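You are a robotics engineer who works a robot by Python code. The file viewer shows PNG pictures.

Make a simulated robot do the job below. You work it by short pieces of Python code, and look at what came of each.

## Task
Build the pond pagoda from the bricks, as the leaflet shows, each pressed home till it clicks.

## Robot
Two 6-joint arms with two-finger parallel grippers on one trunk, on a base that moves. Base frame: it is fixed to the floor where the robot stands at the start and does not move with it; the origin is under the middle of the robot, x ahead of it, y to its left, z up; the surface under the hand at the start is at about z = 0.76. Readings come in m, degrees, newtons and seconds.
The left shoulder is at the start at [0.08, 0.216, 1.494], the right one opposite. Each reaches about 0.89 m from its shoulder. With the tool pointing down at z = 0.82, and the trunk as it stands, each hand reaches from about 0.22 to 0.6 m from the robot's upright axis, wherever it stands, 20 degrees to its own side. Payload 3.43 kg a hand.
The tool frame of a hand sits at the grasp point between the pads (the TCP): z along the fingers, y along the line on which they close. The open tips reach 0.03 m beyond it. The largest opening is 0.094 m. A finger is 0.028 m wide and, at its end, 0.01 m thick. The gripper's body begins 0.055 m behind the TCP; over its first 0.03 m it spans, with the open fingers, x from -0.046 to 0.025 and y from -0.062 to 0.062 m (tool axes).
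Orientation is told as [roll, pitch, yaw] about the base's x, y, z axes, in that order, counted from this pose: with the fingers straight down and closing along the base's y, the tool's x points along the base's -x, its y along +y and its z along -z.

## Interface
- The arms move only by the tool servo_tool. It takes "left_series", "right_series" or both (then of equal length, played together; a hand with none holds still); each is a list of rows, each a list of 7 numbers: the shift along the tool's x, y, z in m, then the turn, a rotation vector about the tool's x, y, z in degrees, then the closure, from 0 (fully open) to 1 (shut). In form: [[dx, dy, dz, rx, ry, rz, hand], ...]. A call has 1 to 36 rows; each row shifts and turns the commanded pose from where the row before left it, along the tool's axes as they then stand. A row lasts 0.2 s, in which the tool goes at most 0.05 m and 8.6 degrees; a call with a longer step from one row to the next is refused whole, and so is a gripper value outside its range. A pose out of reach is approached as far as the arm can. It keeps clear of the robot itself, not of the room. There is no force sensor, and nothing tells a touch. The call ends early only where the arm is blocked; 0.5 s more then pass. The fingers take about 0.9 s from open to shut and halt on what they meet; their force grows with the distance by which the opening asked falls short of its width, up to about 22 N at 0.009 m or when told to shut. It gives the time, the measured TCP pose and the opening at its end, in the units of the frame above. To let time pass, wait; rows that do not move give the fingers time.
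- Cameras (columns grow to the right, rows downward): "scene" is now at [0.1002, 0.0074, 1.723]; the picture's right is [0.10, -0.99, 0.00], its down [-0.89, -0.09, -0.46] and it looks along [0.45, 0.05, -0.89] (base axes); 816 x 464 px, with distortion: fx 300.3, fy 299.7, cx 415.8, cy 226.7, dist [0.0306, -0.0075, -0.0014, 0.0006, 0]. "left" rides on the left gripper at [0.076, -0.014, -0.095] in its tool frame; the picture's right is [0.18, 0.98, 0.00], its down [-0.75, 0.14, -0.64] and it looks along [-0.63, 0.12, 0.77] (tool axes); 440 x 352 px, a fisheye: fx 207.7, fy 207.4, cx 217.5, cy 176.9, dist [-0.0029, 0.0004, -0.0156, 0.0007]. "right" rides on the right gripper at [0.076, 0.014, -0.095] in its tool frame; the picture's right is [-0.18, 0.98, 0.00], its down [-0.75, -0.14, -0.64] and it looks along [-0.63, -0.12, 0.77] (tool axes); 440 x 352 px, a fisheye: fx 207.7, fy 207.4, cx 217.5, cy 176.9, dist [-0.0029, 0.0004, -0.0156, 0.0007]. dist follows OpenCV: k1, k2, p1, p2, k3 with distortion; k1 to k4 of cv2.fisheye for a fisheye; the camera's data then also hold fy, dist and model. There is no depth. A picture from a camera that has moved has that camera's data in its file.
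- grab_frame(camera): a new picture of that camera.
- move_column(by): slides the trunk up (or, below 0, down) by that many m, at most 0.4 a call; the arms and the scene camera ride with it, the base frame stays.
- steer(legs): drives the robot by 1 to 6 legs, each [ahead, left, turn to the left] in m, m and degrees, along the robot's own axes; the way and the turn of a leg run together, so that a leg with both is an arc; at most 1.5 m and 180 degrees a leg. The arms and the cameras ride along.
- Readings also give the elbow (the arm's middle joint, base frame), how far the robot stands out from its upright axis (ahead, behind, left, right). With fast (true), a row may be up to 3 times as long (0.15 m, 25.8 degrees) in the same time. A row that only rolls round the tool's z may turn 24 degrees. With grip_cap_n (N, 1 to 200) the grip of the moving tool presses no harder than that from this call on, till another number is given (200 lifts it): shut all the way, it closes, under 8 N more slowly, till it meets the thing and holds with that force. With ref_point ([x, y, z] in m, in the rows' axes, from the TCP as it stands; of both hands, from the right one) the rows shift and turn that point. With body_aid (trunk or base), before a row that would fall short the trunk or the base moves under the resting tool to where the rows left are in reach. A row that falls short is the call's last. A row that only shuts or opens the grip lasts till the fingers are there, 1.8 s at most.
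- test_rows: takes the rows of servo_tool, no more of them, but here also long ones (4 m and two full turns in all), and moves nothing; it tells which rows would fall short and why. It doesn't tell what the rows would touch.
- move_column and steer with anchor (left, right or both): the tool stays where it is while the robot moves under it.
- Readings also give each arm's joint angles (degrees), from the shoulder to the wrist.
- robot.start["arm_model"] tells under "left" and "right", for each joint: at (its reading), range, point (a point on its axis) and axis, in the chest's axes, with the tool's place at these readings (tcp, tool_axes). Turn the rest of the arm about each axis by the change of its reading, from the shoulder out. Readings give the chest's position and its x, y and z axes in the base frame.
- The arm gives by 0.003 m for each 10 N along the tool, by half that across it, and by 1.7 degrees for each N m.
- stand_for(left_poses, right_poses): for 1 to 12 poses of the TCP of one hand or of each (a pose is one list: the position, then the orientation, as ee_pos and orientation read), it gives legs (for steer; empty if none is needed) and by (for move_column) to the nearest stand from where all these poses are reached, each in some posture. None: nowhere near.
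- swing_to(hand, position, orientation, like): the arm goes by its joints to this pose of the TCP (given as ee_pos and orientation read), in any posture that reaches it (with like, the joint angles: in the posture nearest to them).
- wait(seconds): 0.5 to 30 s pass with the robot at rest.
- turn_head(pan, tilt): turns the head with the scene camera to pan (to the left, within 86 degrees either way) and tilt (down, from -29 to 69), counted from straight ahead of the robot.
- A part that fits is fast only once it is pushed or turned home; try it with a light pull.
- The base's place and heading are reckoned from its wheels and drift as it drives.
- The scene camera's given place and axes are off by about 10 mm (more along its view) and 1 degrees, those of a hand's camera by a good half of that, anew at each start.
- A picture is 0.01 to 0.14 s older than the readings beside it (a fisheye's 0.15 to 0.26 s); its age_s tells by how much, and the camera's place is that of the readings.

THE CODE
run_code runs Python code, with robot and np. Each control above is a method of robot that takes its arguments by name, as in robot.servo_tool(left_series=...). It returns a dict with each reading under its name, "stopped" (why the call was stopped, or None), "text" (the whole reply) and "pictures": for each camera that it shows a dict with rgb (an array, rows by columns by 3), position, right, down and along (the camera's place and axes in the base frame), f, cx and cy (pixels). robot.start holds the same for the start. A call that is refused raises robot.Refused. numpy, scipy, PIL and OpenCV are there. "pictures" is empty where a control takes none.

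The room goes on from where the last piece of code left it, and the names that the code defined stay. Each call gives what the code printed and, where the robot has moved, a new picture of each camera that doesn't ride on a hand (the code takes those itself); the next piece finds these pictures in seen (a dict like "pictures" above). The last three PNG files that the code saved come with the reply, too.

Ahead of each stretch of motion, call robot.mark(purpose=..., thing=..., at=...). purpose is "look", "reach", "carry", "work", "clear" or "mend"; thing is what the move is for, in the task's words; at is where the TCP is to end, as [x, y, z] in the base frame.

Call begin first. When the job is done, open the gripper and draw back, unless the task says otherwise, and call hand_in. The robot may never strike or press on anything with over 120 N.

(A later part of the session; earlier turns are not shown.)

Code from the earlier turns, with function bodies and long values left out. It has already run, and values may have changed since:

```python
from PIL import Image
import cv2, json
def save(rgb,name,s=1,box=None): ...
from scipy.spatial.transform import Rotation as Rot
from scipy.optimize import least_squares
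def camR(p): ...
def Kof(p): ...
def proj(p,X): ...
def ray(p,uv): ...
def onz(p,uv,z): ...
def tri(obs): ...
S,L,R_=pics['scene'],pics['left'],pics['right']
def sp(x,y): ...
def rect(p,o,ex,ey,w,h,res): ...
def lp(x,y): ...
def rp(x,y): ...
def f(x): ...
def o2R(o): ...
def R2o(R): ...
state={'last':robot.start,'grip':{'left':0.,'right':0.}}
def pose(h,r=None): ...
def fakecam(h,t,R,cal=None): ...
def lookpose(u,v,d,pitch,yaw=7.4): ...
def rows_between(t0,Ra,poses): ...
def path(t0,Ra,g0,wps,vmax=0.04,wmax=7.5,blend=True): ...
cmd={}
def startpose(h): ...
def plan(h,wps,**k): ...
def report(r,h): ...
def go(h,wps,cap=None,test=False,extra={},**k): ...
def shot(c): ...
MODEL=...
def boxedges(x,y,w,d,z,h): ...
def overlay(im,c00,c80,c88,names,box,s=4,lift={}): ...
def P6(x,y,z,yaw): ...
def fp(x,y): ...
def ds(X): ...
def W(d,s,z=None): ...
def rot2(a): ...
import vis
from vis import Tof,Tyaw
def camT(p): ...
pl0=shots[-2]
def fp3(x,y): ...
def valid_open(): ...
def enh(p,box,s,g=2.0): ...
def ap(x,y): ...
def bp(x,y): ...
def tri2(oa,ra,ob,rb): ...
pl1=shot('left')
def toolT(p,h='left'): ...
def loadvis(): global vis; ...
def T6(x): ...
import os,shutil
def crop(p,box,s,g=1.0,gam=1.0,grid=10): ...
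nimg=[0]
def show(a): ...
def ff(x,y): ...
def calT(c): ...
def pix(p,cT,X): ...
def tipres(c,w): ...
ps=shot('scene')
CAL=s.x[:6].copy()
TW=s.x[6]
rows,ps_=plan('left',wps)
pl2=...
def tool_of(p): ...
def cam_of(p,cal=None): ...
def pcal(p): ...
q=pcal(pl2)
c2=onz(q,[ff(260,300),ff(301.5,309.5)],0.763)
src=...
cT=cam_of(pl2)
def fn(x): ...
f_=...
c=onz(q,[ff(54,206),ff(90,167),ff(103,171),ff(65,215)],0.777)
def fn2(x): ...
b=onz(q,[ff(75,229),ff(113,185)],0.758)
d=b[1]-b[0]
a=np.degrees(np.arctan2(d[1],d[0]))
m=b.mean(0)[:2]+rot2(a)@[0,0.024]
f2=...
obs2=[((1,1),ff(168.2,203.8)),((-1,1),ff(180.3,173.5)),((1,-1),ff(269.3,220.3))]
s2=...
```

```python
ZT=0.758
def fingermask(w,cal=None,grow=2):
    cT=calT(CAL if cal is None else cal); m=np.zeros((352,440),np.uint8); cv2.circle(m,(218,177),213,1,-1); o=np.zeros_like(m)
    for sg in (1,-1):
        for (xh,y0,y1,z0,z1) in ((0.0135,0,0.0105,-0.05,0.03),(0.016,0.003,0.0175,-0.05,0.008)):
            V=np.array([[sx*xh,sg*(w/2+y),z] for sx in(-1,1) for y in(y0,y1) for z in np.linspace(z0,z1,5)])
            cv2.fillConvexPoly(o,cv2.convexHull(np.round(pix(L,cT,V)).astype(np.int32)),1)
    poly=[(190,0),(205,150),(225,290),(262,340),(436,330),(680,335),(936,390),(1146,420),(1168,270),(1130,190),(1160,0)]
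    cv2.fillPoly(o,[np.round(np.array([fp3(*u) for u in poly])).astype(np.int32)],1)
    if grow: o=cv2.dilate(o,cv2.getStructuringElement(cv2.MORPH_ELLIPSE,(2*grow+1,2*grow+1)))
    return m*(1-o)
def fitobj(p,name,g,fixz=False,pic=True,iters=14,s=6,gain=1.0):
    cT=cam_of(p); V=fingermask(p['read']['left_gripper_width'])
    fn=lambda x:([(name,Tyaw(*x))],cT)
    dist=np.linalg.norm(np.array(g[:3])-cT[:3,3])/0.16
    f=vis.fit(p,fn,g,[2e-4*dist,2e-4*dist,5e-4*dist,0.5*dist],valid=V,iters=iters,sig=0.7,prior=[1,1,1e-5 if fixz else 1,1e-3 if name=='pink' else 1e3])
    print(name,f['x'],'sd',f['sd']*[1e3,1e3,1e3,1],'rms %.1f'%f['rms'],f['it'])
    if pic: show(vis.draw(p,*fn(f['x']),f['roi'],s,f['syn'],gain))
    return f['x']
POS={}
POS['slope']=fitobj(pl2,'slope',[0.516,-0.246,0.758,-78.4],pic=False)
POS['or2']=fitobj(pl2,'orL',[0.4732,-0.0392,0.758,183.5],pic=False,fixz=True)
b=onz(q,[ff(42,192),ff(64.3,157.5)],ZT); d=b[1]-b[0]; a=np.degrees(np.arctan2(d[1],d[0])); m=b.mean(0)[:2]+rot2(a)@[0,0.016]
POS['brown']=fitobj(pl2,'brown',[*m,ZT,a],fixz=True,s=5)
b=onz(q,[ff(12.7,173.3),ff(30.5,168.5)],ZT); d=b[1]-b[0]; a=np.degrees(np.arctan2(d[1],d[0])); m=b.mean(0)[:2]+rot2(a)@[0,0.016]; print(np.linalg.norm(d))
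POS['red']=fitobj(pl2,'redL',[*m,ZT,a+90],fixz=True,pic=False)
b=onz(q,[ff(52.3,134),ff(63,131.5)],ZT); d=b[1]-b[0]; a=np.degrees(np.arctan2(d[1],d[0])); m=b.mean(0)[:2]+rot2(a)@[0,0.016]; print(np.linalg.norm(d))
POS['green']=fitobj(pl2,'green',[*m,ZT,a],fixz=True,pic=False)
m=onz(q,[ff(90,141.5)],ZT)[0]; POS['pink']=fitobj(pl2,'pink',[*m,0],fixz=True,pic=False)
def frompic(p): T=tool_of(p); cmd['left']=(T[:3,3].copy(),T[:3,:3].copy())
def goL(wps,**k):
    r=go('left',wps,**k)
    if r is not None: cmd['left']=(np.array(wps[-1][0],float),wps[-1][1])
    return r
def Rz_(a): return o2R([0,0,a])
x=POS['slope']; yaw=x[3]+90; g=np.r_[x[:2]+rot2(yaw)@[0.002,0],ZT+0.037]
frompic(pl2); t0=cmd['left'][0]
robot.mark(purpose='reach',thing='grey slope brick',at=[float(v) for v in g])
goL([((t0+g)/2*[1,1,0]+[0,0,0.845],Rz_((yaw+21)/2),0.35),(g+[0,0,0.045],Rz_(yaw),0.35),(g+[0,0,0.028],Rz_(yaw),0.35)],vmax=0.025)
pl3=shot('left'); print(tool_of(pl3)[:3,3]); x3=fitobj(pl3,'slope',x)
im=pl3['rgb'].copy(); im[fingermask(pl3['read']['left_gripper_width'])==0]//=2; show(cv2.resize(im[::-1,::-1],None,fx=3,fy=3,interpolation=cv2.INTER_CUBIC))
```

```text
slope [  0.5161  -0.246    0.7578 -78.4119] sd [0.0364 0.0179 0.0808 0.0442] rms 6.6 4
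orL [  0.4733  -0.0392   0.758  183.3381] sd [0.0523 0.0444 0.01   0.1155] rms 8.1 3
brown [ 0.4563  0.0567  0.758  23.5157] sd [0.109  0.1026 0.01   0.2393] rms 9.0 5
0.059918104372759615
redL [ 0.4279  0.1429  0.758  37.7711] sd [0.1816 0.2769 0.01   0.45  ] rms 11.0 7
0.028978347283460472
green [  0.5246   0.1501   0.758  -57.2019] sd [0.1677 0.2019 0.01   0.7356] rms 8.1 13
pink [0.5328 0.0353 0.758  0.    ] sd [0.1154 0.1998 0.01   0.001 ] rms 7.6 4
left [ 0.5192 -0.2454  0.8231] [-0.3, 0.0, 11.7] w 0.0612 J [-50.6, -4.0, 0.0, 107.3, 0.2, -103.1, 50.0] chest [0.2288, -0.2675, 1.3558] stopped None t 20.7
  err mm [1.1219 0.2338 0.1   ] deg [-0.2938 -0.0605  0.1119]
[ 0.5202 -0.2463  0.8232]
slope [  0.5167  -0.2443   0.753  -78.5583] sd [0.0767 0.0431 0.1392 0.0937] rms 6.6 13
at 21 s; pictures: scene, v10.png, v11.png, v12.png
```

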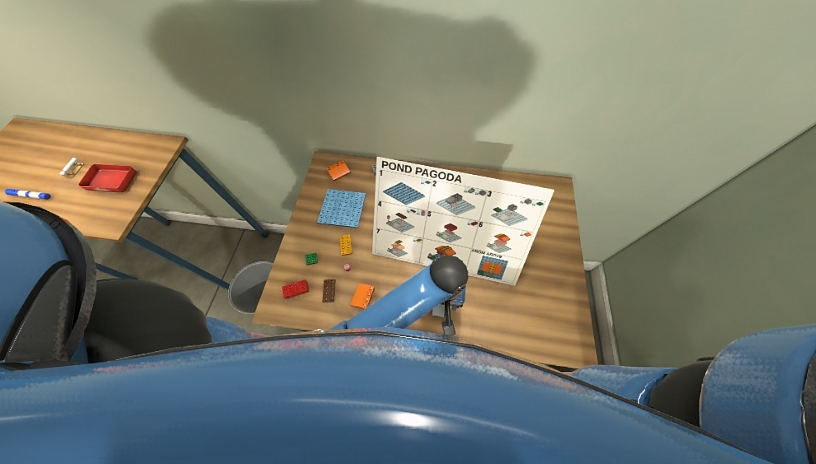

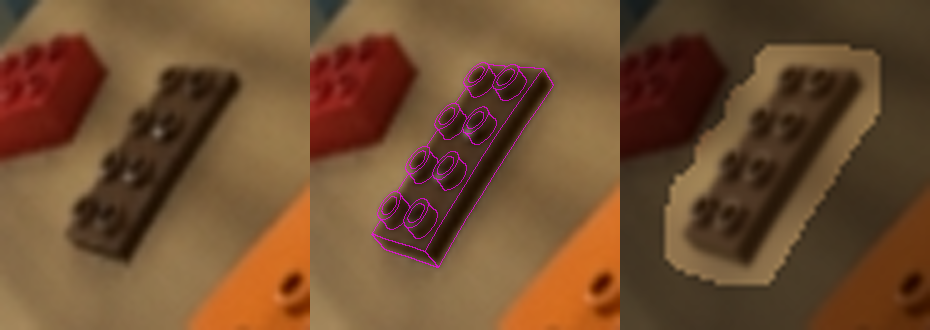

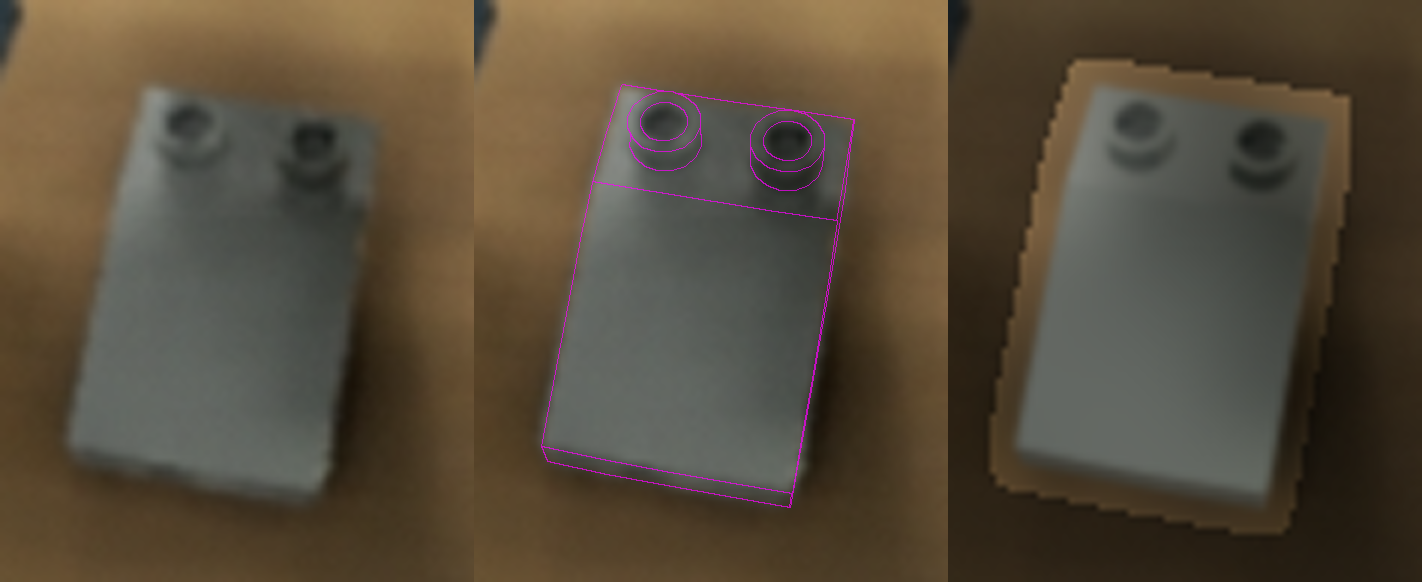

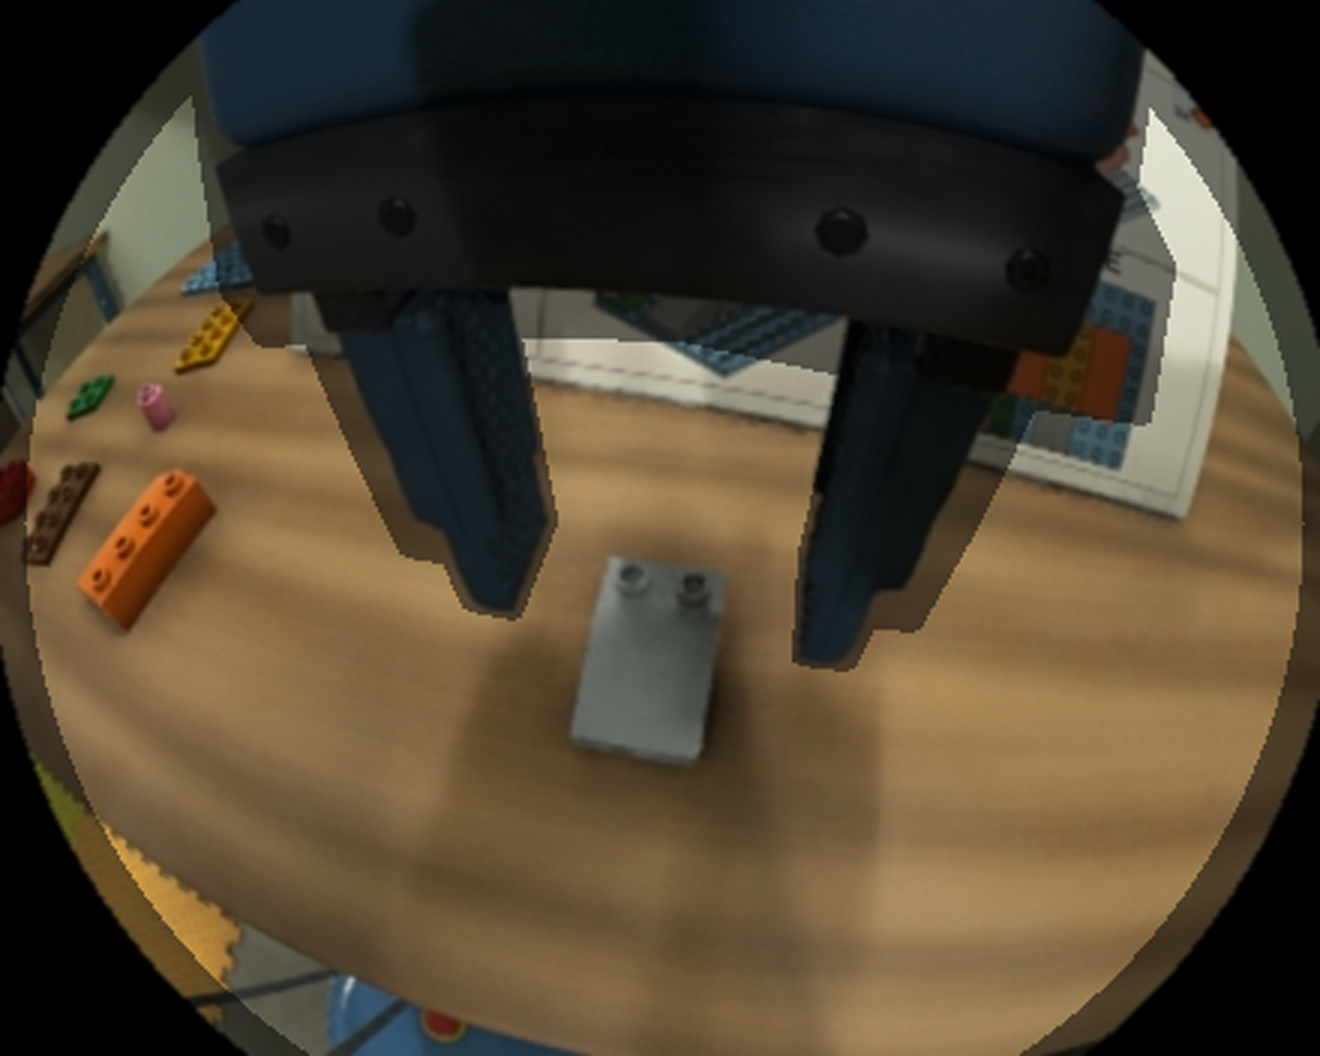

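```python
x3=fitobj(pl3,'slope',POS['slope'],fixz=True,pic=False)
yaw=x3[3]+90; g=np.r_[x3[:2]+rot2(yaw)@[0.002,0],ZT+0.037]
frompic(pl3)
def griprow(c,cap=None):
    kw=dict(left_series=[[0,0,0,0,0,0,float(c)]])
    if cap: kw['grip_cap_n']=cap
    r=robot.servo_tool(**kw); state['last']=r; state['grip']['left']=c; report(r,'left'); return r
def run(h,poses,cap=None):
    """poses: explicit list of (t,R,g) rows"""
    t0,Ra=startpose(h); rows=rows_between(t0,Ra,poses); kw={h+'_series':rows}
    if cap: kw['grip_cap_n']=cap
    r=robot.servo_tool(**kw); state['last']=r; state['grip'][h]=poses[-1][2]; cmd[h]=(np.array(poses[-1][0]),poses[-1][1]); report(r,h)
    t,R=pose(h,r); print('  err mm',(t-poses[-1][0])*1000,'deg',Rot.from_matrix(R@poses[-1][1].T).as_rotvec(degrees=True)); return r
def seg(wps,start=None,**k):
    t0,Ra,g0=start or (*startpose('left'),state['grip']['left']); return path(t0,Ra,g0,wps,**k)
ps_=seg([(g,Rz_(yaw),0.45)],vmax=0.012)+[(g,Rz_(yaw),1.0)]
run('left',ps_)
pl4=shot('left'); print(tool_of(pl4)[:3,3]); show(crop(pl4,(150,130,290,250),8,1.6,0.9))
x4=fitobj(pl4,'slope',x3,fixz=True,gain=1.5); print(np.linalg.inv(tool_of(pl4))@Tyaw(*x4))
```

```text
slope [  0.5154  -0.2454   0.7578 -78.9416] sd [0.0491 0.0325 0.01   0.1123] rms 8.5 5
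left [ 0.5171 -0.2451  0.7955] [0.1, 0.1, 11.3] w 0.0305 J [-50.8, -4.3, 0.0, 102.8, -0.1, -98.7, 49.6] chest [0.2288, -0.2676, 1.3558] stopped None t 22.7
  err mm [-0.2161 -0.1102  0.5   ] deg [0.0787 0.1175 0.2415]
[ 0.5177 -0.2452  0.7963]
slope [  0.5166  -0.2449   0.7578 -78.8167] sd [0.0332 0.0283 0.01   0.0871] rms 6.9 13
[[ 0.0009 -1.      0.0022  0.0009]
 [-1.     -0.0009  0.0034  0.0004]
 [-0.0034 -0.0022 -1.      0.0385]
 [ 0.      0.      0.      1.    ]]
at 23 s; pictures: scene, v13.png, v14.png
```

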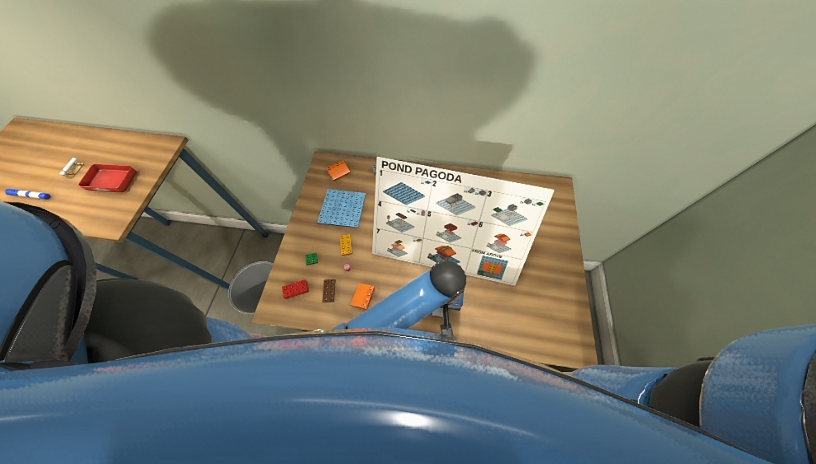

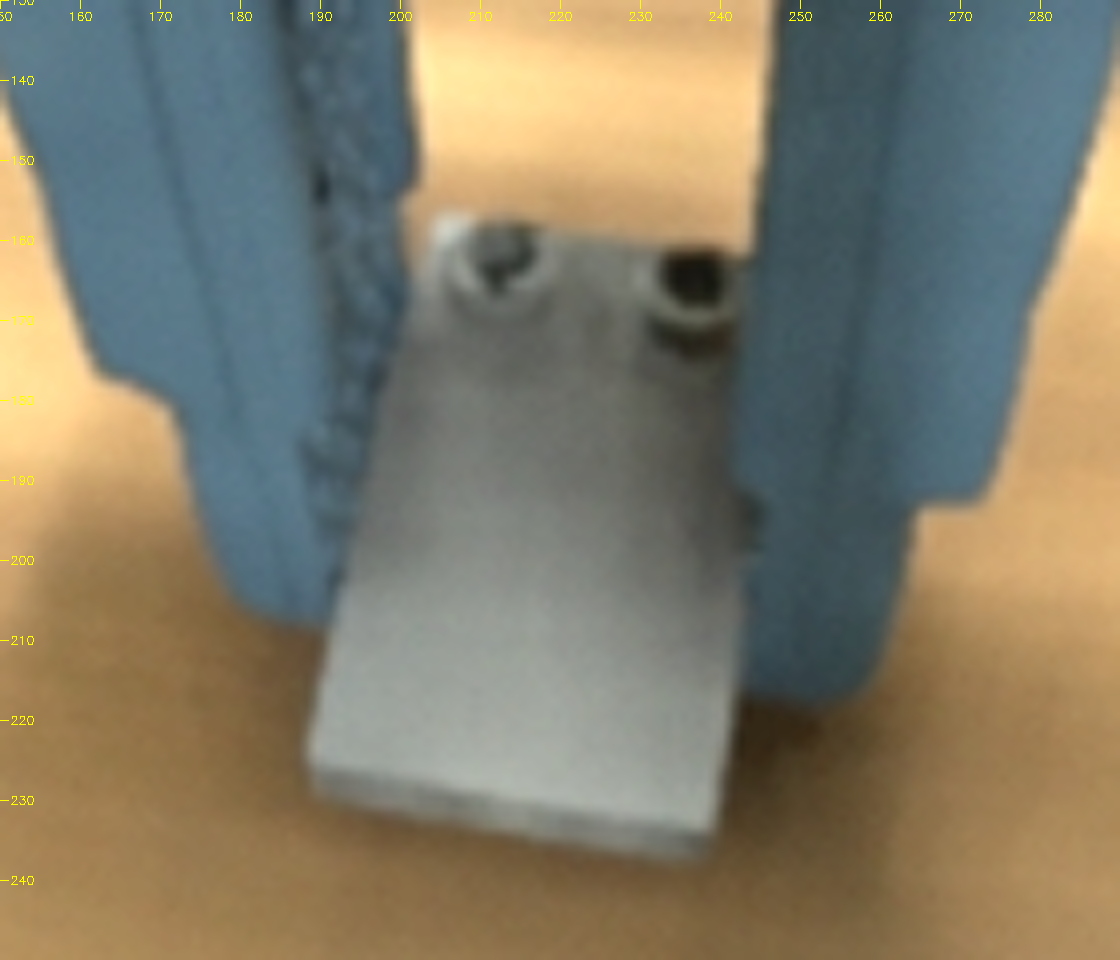

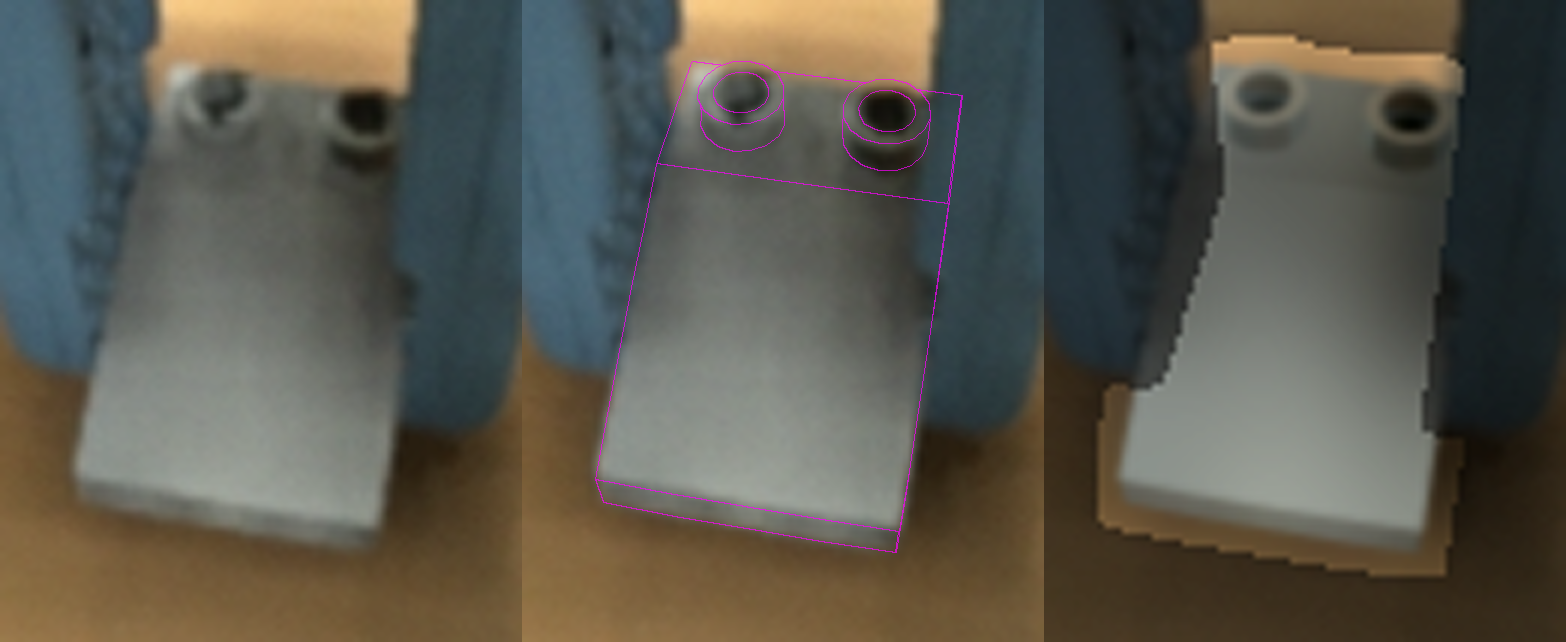

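```python
vis.G['GAP']=0.00015
x4f=fitobj(pl4,'slope',x4,pic=False); print((np.linalg.inv(tool_of(pl4))@Tyaw(*x4f))[:3,3])
for p in (pl0,pl1): PB=fitobj(p,'base',[0.713,0.1405,0.758,-77.1],pic=False,iters=10)
# model frame: X right, Y away; origin at the plate's bottom centre
P_=0.016
YAWM={'slope':0,'orL':-90,'orR':90}
def MT(name):
    x,y,w,d,z,h=MODEL[name]; return Tyaw((x+w/2-4)*P_,(y+d/2-4)*P_,0.0064+z*P_,YAWM.get(name,0))
INH=np.linalg.inv(tool_of(pl4))@Tyaw(*x4)
def target(name,PBx,inh,up=0.0,rot=0):
    T=Tyaw(*PBx)@MT(name)@Tyaw(0,0,up,rot)@np.linalg.inv(inh); return T[:3,3],T[:3,:3]
t,R=target('slope',PB,INH,0.014); print(t,R2o(R)); R=Rz_(R2o(R)[2])
t0=cmd['left'][0]
wps=[(t0+[0,0,0.035],cmd['left'][1],1),((0.535,-0.17,0.858),Rz_(12),1),((0.57,0.04,0.862),Rz_(12.5),1),(t+[-0.008,-0.006,0.028],R,1),(t,R,1)]
rows,ps_=plan('left',wps,vmax=0.035); tr=robot.test_rows(left_series=rows)['text']; print(len(rows),tr)
if 'every row is in reach' in tr:
    robot.mark(purpose='carry',thing='grey slope brick',at=[float(v) for v in t-[0,0,0.014]])
    goL(wps,vmax=0.035)
    pl5=shot('left'); show(crop(pl5,(80,90,360,290),5,1.2,0.9))
```

```text
slope [  0.5173  -0.2446   0.7566 -78.8095] sd [0.0589 0.0388 0.0951 0.08  ] rms 6.6 13
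[0.0002 0.0005 0.0397]
base [  0.7124   0.1413   0.7597 -77.3346] sd [0.1192 0.0606 0.2652 0.068 ] rms 10.1 4
base [  0.7123   0.1425   0.7577 -77.1695] sd [0.0491 0.0367 0.0974 0.0359] rms 12.1 4
[0.6744 0.1333 0.8166] [ 0.1964  0.1277 12.881 ]
16 every row is in reach
left [0.6739 0.134  0.8186] [0.3, 0.0, 12.8] w 0.0305 J [10.3, 14.9, 0.0, 83.2, -0.3, -98.0, -10.1] chest [0.2288, -0.2677, 1.3558] stopped None t 26.4
  err mm [-0.497   0.656   1.9846] deg [ 0.2925  0.0667 -0.081 ]
at 26 s; pictures: scene, v15.png
```

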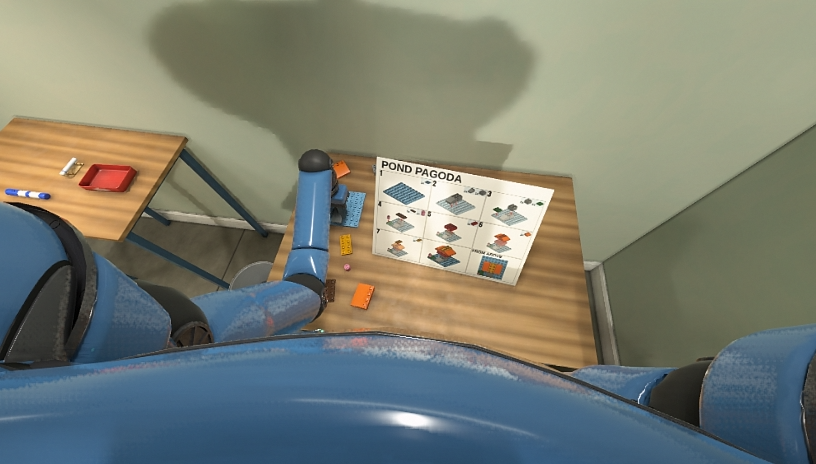

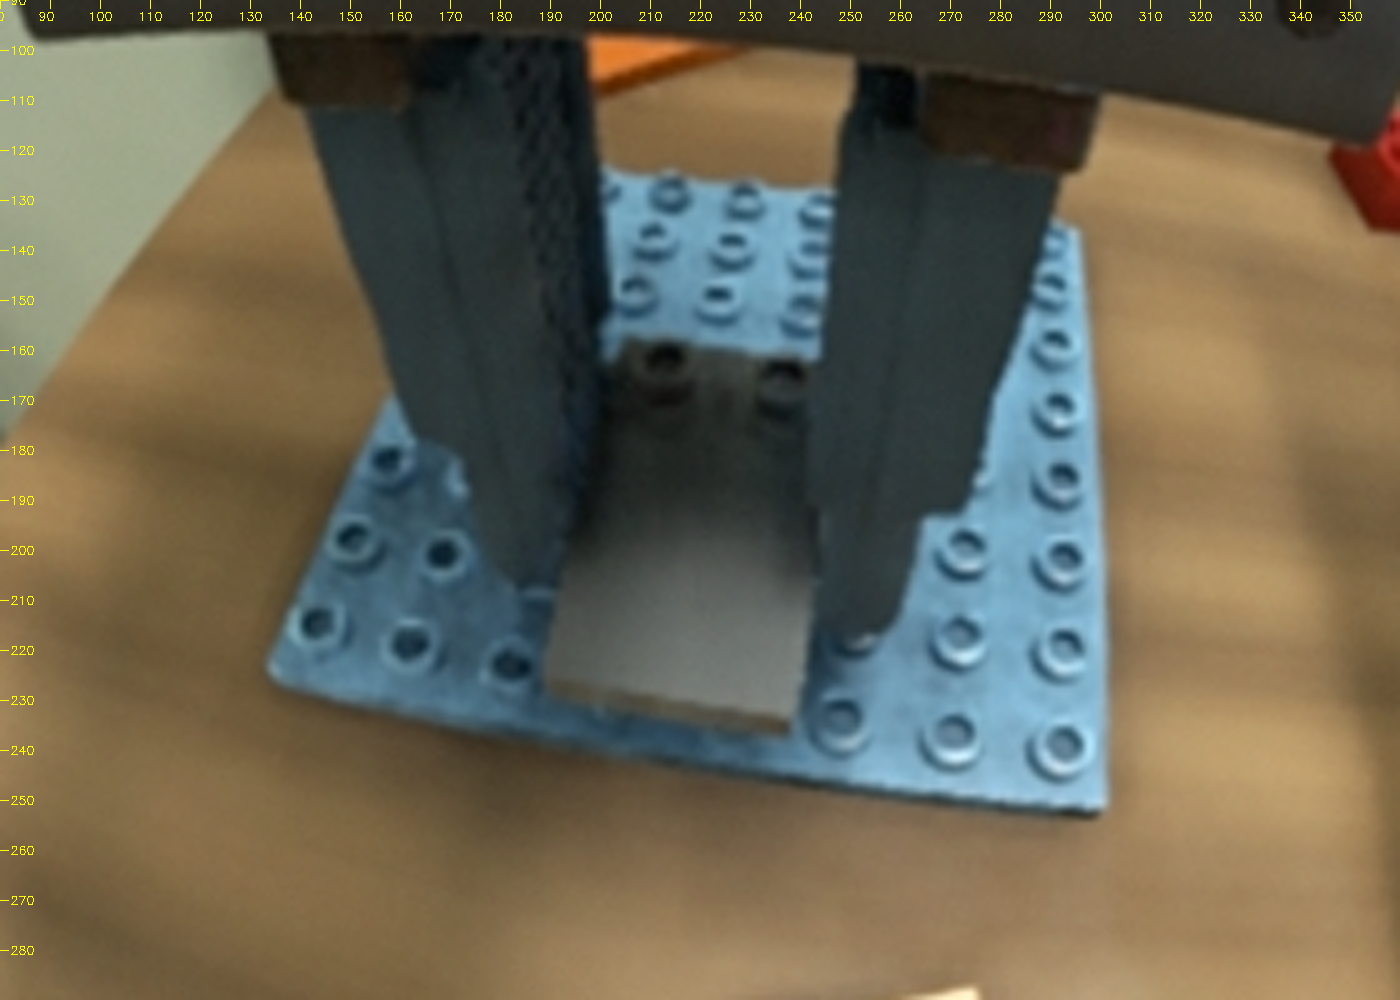

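```python
def objmask(p,objs,cT,grow=2):
    m=(vis.labels(p,objs,cT,(0,0,440,352),1)>0).astype(np.uint8)
    return cv2.dilate(m,cv2.getStructuringElement(cv2.MORPH_ELLIPSE,(2*grow+1,2*grow+1)))
BUILT=[]
def fitbase(p,g,held=None,six=False,pic=True,iters=12,s=4,only=None,gain=1.1,built=None):
    cT=cam_of(p); V=fingermask(p['read']['left_gripper_width']); built=BUILT if built is None else built
    if held: V=V*(1-objmask(p,[(held[0],tool_of(p)@held[1])],cT))
    def fn(x):
        T=Tyaw(*x[:4])
        if six: T=T@T6(np.r_[0,0,0,x[4],x[5],0])
        return [('base',T)]+[(n,T@MT(n)) for n in built],cT
    x0=list(g[:4])+([0,0] if six else [])
    f=vis.fit(p,fn,x0,[2e-4,2e-4,4e-4,0.2]+([0.5,0.5] if six else []),valid=V,iters=iters,sig=0.7,only=only)
    print('base',f['x'],'sd',f['sd']*([1e3,1e3,1e3]+[1]*(len(x0)-3)),'rms %.1f'%f['rms'],f['it'])
    if pic:
        o,_=fn(f['x']); show(vis.draw(p,o+([(held[0],tool_of(p)@held[1])] if held else []),cT,f['roi'],s,None,gain))
    return f['x']
def fitheld(p,name,inh,prior=(3e-3,1e-3,1e-3,1,3,1),pic=True,gain=1.5,s=7):
    cT=cam_of(p); TT=tool_of(p); V=fingermask(p['read']['left_gripper_width'],grow=1)
    def mk(x): return Tof(inh[:3,3]+x[:3],Rot.from_rotvec(x[3:],degrees=True).as_matrix()@inh[:3,:3])
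    fn=lambda x:([(name,TT@mk(x))],cT)
    f=vis.fit(p,fn,np.zeros(6),[2e-4,2e-4,4e-4,1,1,0.5],valid=V,iters=12,sig=0.7,prior=prior)
    print('held',name,'d',f['x']*[1e3,1e3,1e3,1,1,1],'sd',f['sd']*[1e3,1e3,1e3,1,1,1],'pos',mk(f['x'])[:3,3]*1e3,'rms %.1f'%f['rms'],f['it'])
    if pic: show(vis.draw(p,*fn(f['x']),f['roi'],s,f['syn'],gain))
    return mk(f['x'])
print(tool_of(pl5)[:3,3],R2o(tool_of(pl5)[:3,:3]))
PB5=fitbase(pl5,PB,('slope',INH),pic=False); PB6=fitbase(pl5,PB5,('slope',INH),six=True,s=5)
h5=fitheld(pl5,'slope',INH,prior=(3e-3,1e-3,3e-3,0.01,0.01,1))
h4=fitheld(pl4,'slope',INH,prior=(3e-3,1e-3,3e-3,0.01,3,1),pic=False)
h5b=fitheld(pl5,'slope',INH,prior=(3e-3,1e-3,3e-3,0.01,3,1),pic=False)
```

```text
[0.6743 0.1327 0.818 ] [ 0.3184 -0.0545 12.7402]
base [  0.7133   0.1438   0.7573 -77.324 ] sd [0.0344 0.0243 0.0514 0.022 ] rms 15.5 9
base [  0.7135   0.1438   0.7573 -77.2483   0.444   -0.0211] sd [0.0346 0.0231 0.047  0.0292 0.0414 0.0657] rms 15.0 8
held slope d [-1.7043  0.0462  2.8476  0.0019  0.0014  0.0528] sd [0.0696 0.0398 0.0976 0.01   0.01   0.0945] pos [-0.796   0.4301 41.3732] rms 6.6 11
held slope d [-0.0332  0.063   0.8939 -0.0005  2.6839 -0.0471] sd [0.0729 0.0299 0.0872 0.01   0.2195 0.076 ] pos [ 0.8751  0.4468 39.4196] rms 6.2 11
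held slope d [-0.3603  0.0331  1.5944  0.0002  3.1556  0.1272] sd [0.0923 0.0369 0.1189 0.01   0.1581 0.0911] pos [ 0.5481  0.4169 40.1201] rms 6.7 11
at 26 s; pictures: v16.png, v17.png
```

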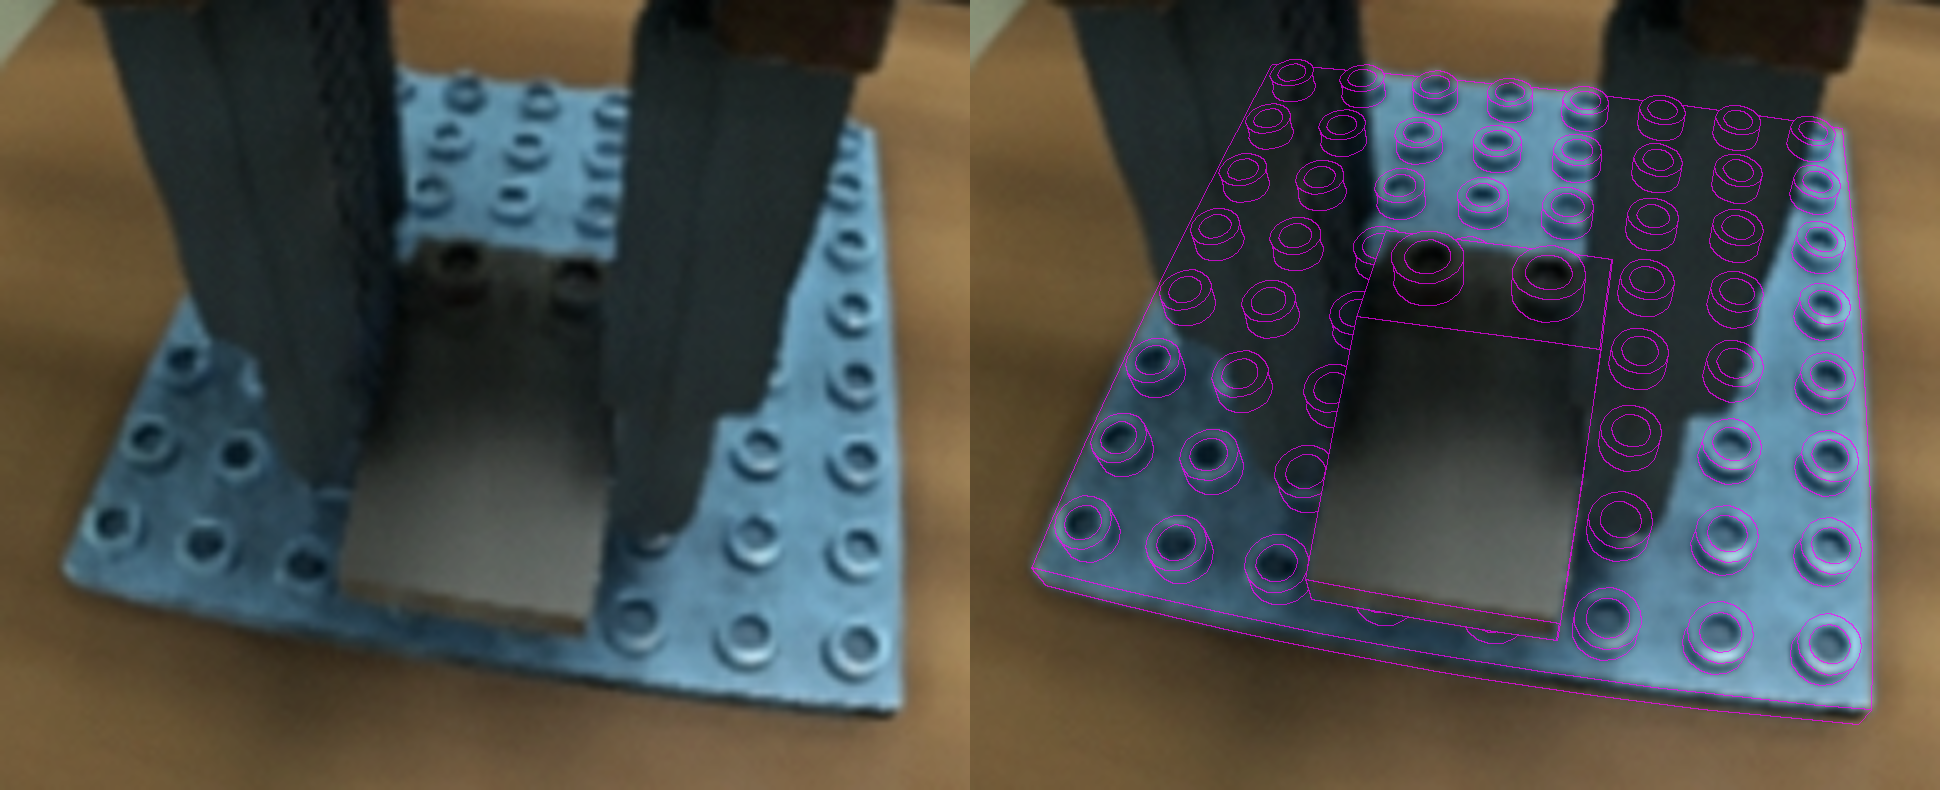

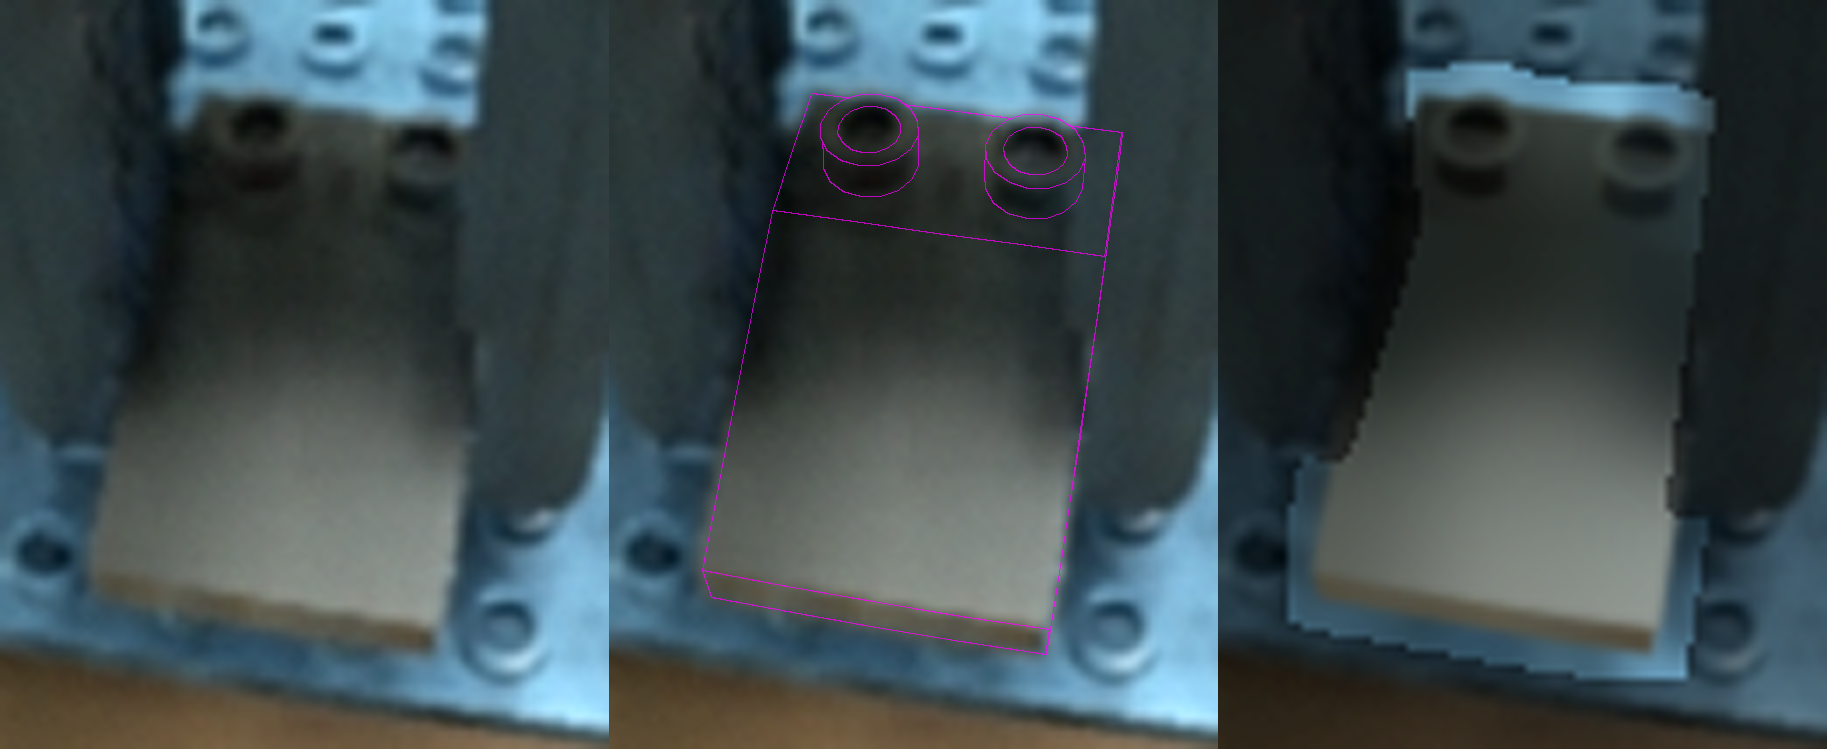

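```python
src=open('vis.py').read()
src=src.replace("img=p['rgb'].astype(np.float32)\n","img=(255*(p['rgb'].astype(np.float32)/255)**G['GAM']).astype(np.float32); img*=100/np.percentile(img[150:260,150:290],60)\n").replace("'base':(8,8,'PL','box')","'base':(8,8,'BT','box')").replace("HR=0.003)","HR=0.003,GAM=1.0,BT=0.0064)")
src=src.replace("S=I.copy()*0.5; S[m]=M0","S=I.copy()*0.5; S[m]=M0; S=255*np.clip(S/I.max(),0,1)**(1/G['GAM'])")
open('vis.py','w').write(src); loadvis()
for gam in (1.0,2.2):
    vis.G['GAM']=gam; print('gamma',gam)
    for p in (pl2,pl3,pl4,pl5):
        cT=cam_of(p); V=fingermask(p['read']['left_gripper_width'],grow=1); TT=tool_of(p)
        T0=TT@INH if p in (pl4,pl5) and False else None
        if p is pl5: Tw=TT@INH; g0=[*Tw[:3,3],np.degrees(np.arctan2(Tw[1,0],Tw[0,0]))]
        else: g0=[0.5164,-0.245,0.7575,-78.7]
        def fn(x): vis.G['LIP']=x[4]; return [('slope',Tyaw(*x[:4]))],cT
        f=vis.fit(p,fn,g0+[0.0064],[2e-4,2e-4,5e-4,0.5,6e-4],valid=V,iters=16,sig=0.7); print(f['x'],f['rms'],f['it'],(np.linalg.inv(TT)@Tyaw(*f['x'][:4]))[:3,3]*1e3)
    vis.G['LIP']=0.0064
    for p in (pl1,pl5):
        cT=cam_of(p); V=fingermask(p['read']['left_gripper_width'])
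        if p is pl5: V=V*(1-objmask(p,[('slope',tool_of(p)@INH)],cT))
        def fn(x): vis.G['BT']=x[4]; return [('base',Tyaw(x[0],x[1],x[2]-x[4],x[3]))],cT
        f=vis.fit(p,fn,[0.713,0.143,0.764,-77.2,0.006],[2e-4,2e-4,5e-4,0.3,8e-4],valid=V,iters=12,sig=0.7); print('base top',f['x'],f['rms'],f['it'])
    vis.G['BT']=0.0064
```

```text
gamma 1.0
Traceback (most recent call last):
  File "code34", line 10, in <module>
    T0=TT@INH if p in (pl4,pl5) and False else None
                 ^^^^^^^^^^^^^^
ValueError: The truth value of an array with more than one element is ambiguous. Use a.any() or a.all()
at 26 s; pictures: none, as the robot has not moved
```

```python
for gam in (1.0,2.2):
    vis.G['GAM']=gam; print('gamma',gam)
    for p in (pl2,pl3,pl4,pl5):
        cT=cam_of(p); V=fingermask(p['read']['left_gripper_width'],grow=1); TT=tool_of(p)
        if p is pl5: Tw=TT@INH; g0=[*Tw[:3,3],np.degrees(np.arctan2(Tw[1,0],Tw[0,0]))]
        else: g0=[0.5164,-0.245,0.7575,-78.7]
        def fn(x): vis.G['LIP']=x[4]; return [('slope',Tyaw(*x[:4]))],cT
        f=vis.fit(p,fn,g0+[0.0064],[2e-4,2e-4,5e-4,0.5,6e-4],valid=V,iters=16,sig=0.7); print(f['x'],f['rms'],f['it'],(np.linalg.inv(TT)@Tyaw(*f['x'][:4]))[:3,3]*1e3)
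    vis.G['LIP']=0.0064
    for p in (pl1,pl5):
        cT=cam_of(p); V=fingermask(p['read']['left_gripper_width'])
        if p is pl5: V=V*(1-objmask(p,[('slope',tool_of(p)@INH)],cT))
        def fn(x): vis.G['BT']=x[4]; return [('base',Tyaw(x[0],x[1],x[2]-x[4],x[3]))],cT
        f=vis.fit(p,fn,[0.713,0.143,0.764,-77.2,0.006],[2e-4,2e-4,5e-4,0.3,8e-4],valid=V,iters=12,sig=0.7); print('base top',f['x'],f['rms'],f['it'])
    vis.G['BT']=0.0064
```

```text
gamma 1.0
[  0.5163  -0.2461   0.7574 -78.5378   0.006 ] 5.220221519470215 9 [ 37.8995 -57.4186  74.9102]
[  0.5167  -0.2443   0.7529 -78.3671   0.0071] 6.38920783996582 15 [ 3.0588  3.0067 70.3604]
[  0.517   -0.2447   0.7568 -78.8591   0.0069] 9.201973915100098 15 [ 0.477   0.4248 39.5002]
[  0.6741   0.1333   0.7775 -77.6666   0.0071] 16.66486930847168 15 [ 0.0715  0.3919 40.4797]
base top [  0.7124   0.1426   0.7639 -77.2057   0.0059] 12.868337631225586 11
base top [  0.7132   0.1438   0.7637 -77.2213   0.0051] 39.511260986328125 7
gamma 2.2
[  0.5166  -0.2463   0.7565 -78.4176   0.0057] 11.59272289276123 15 [ 37.6526 -57.721   75.738 ]
[  0.517   -0.2442   0.7521 -78.4699   0.0069] 12.947700500488281 15 [ 2.6734  3.112  71.0996]
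[  0.5174  -0.2446   0.7562 -78.9763   0.0066] 22.08955192565918 15 [ 0.0756  0.5099 40.0437]
[  0.6739   0.1332   0.7779 -77.6667   0.0074] 77.30237579345703 13 [ 0.2605  0.3845 40.0721]
base top [  0.7127   0.1427   0.7631 -77.2363   0.0084] 41.29343795776367 11
base top [  0.7134   0.1439   0.7635 -77.2499   0.0053] 313.5682678222656 11
at 26 s; pictures: none, as the robot has not moved
```

```python
vis.G.update(GAM=1.5,LIP=0.0066)
pl5b=shot('left'); print(pl5b['age_s'],pl5b['position'],pl5['position'],np.abs(pl5b['rgb'].astype(float)-pl5['rgb']).mean())
INH=Tof([0.00025,0.00043,0.040],Rot.from_euler('z',0.05,degrees=True).as_matrix()@np.array([[0,-1,0],[-1,0,0],[0,0,-1.]]))
PB5=fitbase(pl5,PB5,('slope',INH),pic=False); PB5b=fitbase(pl5b,PB5,('slope',INH),pic=False)
```

```text
0.229 [0.6035 0.1004 0.9122] [0.6035 0.1004 0.9122] 2.39625946969697
base [  0.7134   0.1438   0.7571 -77.2961] sd [0.0352 0.0238 0.0518 0.0221] rms 96.9 3
base [  0.7134   0.1438   0.7571 -77.2885] sd [0.0353 0.0234 0.0515 0.0219] rms 96.1 0
at 26 s; pictures: none, as the robot has not moved
```

```python
def relerr(p,name,PBx,inh,rot=0):
    """held brick relative to its seat, in model axes (mm, deg)"""
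    E=np.linalg.inv(Tyaw(*PBx)@MT(name)@Tyaw(0,0,0,rot))@tool_of(p)@inh
    print('  offset from seat mm',(E[:3,3]*1e3).round(2),'deg',Rot.from_matrix(E[:3,:3]).as_rotvec(degrees=True).round(2)); return E
relerr(pl5,'slope',PB5,INH)
frompic(pl5); t,R=target('slope',PB5,INH,0.0065)
ps_=seg([(t,R,1)],vmax=0.006); ps_+= [ps_[-1]]
run('left',ps_)
pl6=shot('left'); PB6=fitbase(pl6,PB5,('slope',INH),s=5); relerr(pl6,'slope',PB6,INH); print(tool_of(pl6)[:3,3],t)
```

```text
offset from seat mm [ 1.63 -0.86 14.47] deg [ 0.05  0.32 -0.01]
left [0.6728 0.1348 0.8096] [-0.1, 0.0, 12.7] w 0.0305 J [10.8, 15.0, 0.0, 81.6, 0.2, -96.5, -10.5] chest [0.2289, -0.2676, 1.3558] stopped None t 27.7
  err mm [-1.9295  0.135  -0.4472] deg [-0.0975 -0.022  -0.0539]
base [  0.7131   0.1431   0.7572 -77.3185] sd [0.0336 0.0221 0.0471 0.0206] rms 91.3 3
  offset from seat mm [-0.26 -0.91  6.2 ] deg [ 0.02 -0.1  -0.01]
[0.6734 0.1341 0.8098] [0.6747 0.1347 0.81  ]
at 28 s; pictures: scene
```

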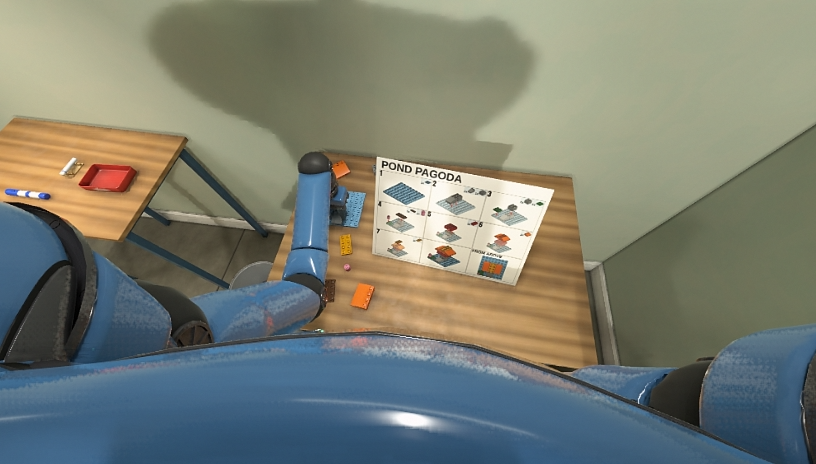

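```python
frompic(pl6); t,R=target('slope',PB6,INH,0.0048); R=cmd['left'][1]
robot.mark(purpose='carry',thing='grey slope brick',at=[float(v) for v in t-[0,0,0.0048]])
run('left',[(t,R,1),(t,R,1)])
pl7=shot('left'); PB7=fitbase(pl7,PB6,('slope',INH),s=5); relerr(pl7,'slope',PB7,INH); print(tool_of(pl7)[:3,3],t)
print(sorted(os.listdir('.')))
```

```text
left [0.6737 0.1354 0.8089] [-0.1, 0.0, 12.7] w 0.0305 J [10.7, 15.2, 0.0, 81.0, 0.2, -96.2, -10.4] chest [0.229, -0.2676, 1.3558] stopped None t 28.3
  err mm [-0.6912  1.4305  0.4799] deg [-0.0054  0.0215 -0.0252]
base [  0.7129   0.1446   0.7578 -77.3598] sd [0.0316 0.0215 0.0435 0.0201] rms 94.3 6
  offset from seat mm [0.57 0.43 4.35] deg [ 0.04 -0.15 -0.01]
[0.6747 0.1351 0.8086] [0.6744 0.134  0.8084]
['.link', '.mark', '.new', '.shown', '__pycache__', 'a.png', 'b.png', 'cov.png', 'f.png', 'floor.png', 'l.png', 'leaf1.png', 'leaf2.png', 'now.json', 'o3.png', 'o5.png', 'o6.png', 'pics', 'printed.txt', 'r.png', 's.png', 's2.png', 'top.png', 'v1.png', 'v10.png', 'v11.png', 'v12.png', 'v13.png', 'v14.png', 'v15.png', 'v16.png', 'v17.png', 'v18.png', 'v19.png', 'v2.png', 'v3.png', 'v4.png', 'v5.png', 'v6.png', 'v7.png', 'v8.png', 'v9.png', 'vis.py']
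at 28 s; pictures: scene
```

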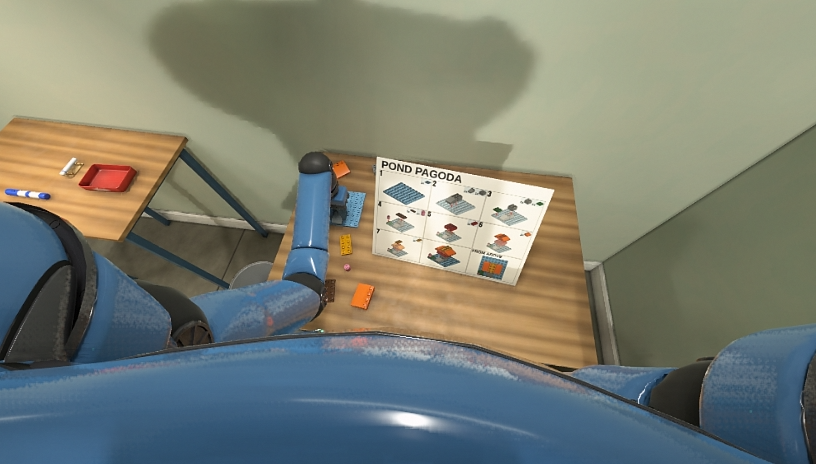

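```python
def show(a):
    nimg[0]+=1; im=Image.fromarray(a)
    if max(im.size)>1900: k=1900/max(im.size); im=im.resize((int(im.width*k),int(im.height*k)),Image.LANCZOS)
    im.save(f'v{nimg[0]}.png')
frompic(pl7); t0,R=cmd['left']; t,_=target('slope',PB7,INH,0.0); tm=t0+(t-t0)*[0.7,0.7,0]
robot.mark(purpose='work',thing='grey slope brick',at=[float(v) for v in t])
zs=[0.003,0.001,-0.001,-0.003,-0.004,-0.004]
run('left',[(np.r_[tm[:2],t[2]+z],R,1) for z in zs])
pl8=shot('left'); PB8=fitbase(pl8,PB7,('slope',INH),s=5); relerr(pl8,'slope',PB8,INH); print(tool_of(pl8)[:3,3],t)
h=fitheld(pl8,'slope',INH,prior=(1e-3,1e-3,1e-3,1,3,1))
```

```text
left [0.6743 0.1354 0.8066] [-0.2, -0.2, 12.9] w 0.0305 J [10.9, 15.3, 0.0, 80.3, 0.3, -95.4, -10.5] chest [0.2274, -0.2701, 1.356] stopped None t 29.6
  err mm [-0.0911 -0.0057  6.3799] deg [-0.0089 -0.171   0.2221]
base [  0.7129   0.1434   0.7575 -77.2931] sd [0.0312 0.0212 0.0435 0.0203] rms 96.5 5
  offset from seat mm [-0.32  0.38  2.36] deg [ 0.18 -0.24  0.08]
[0.6744 0.1348 0.8062] [0.6742 0.1355 0.8042]
held slope d [-0.1443  0.2121  0.3185 -0.7344  0.6954 -0.1174] sd [0.1205 0.1025 0.1371 0.2975 0.252  0.1412] pos [ 0.1057  0.6421 40.3185] rms 32.2 11
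at 30 s; pictures: scene, v20.png, v21.png
```

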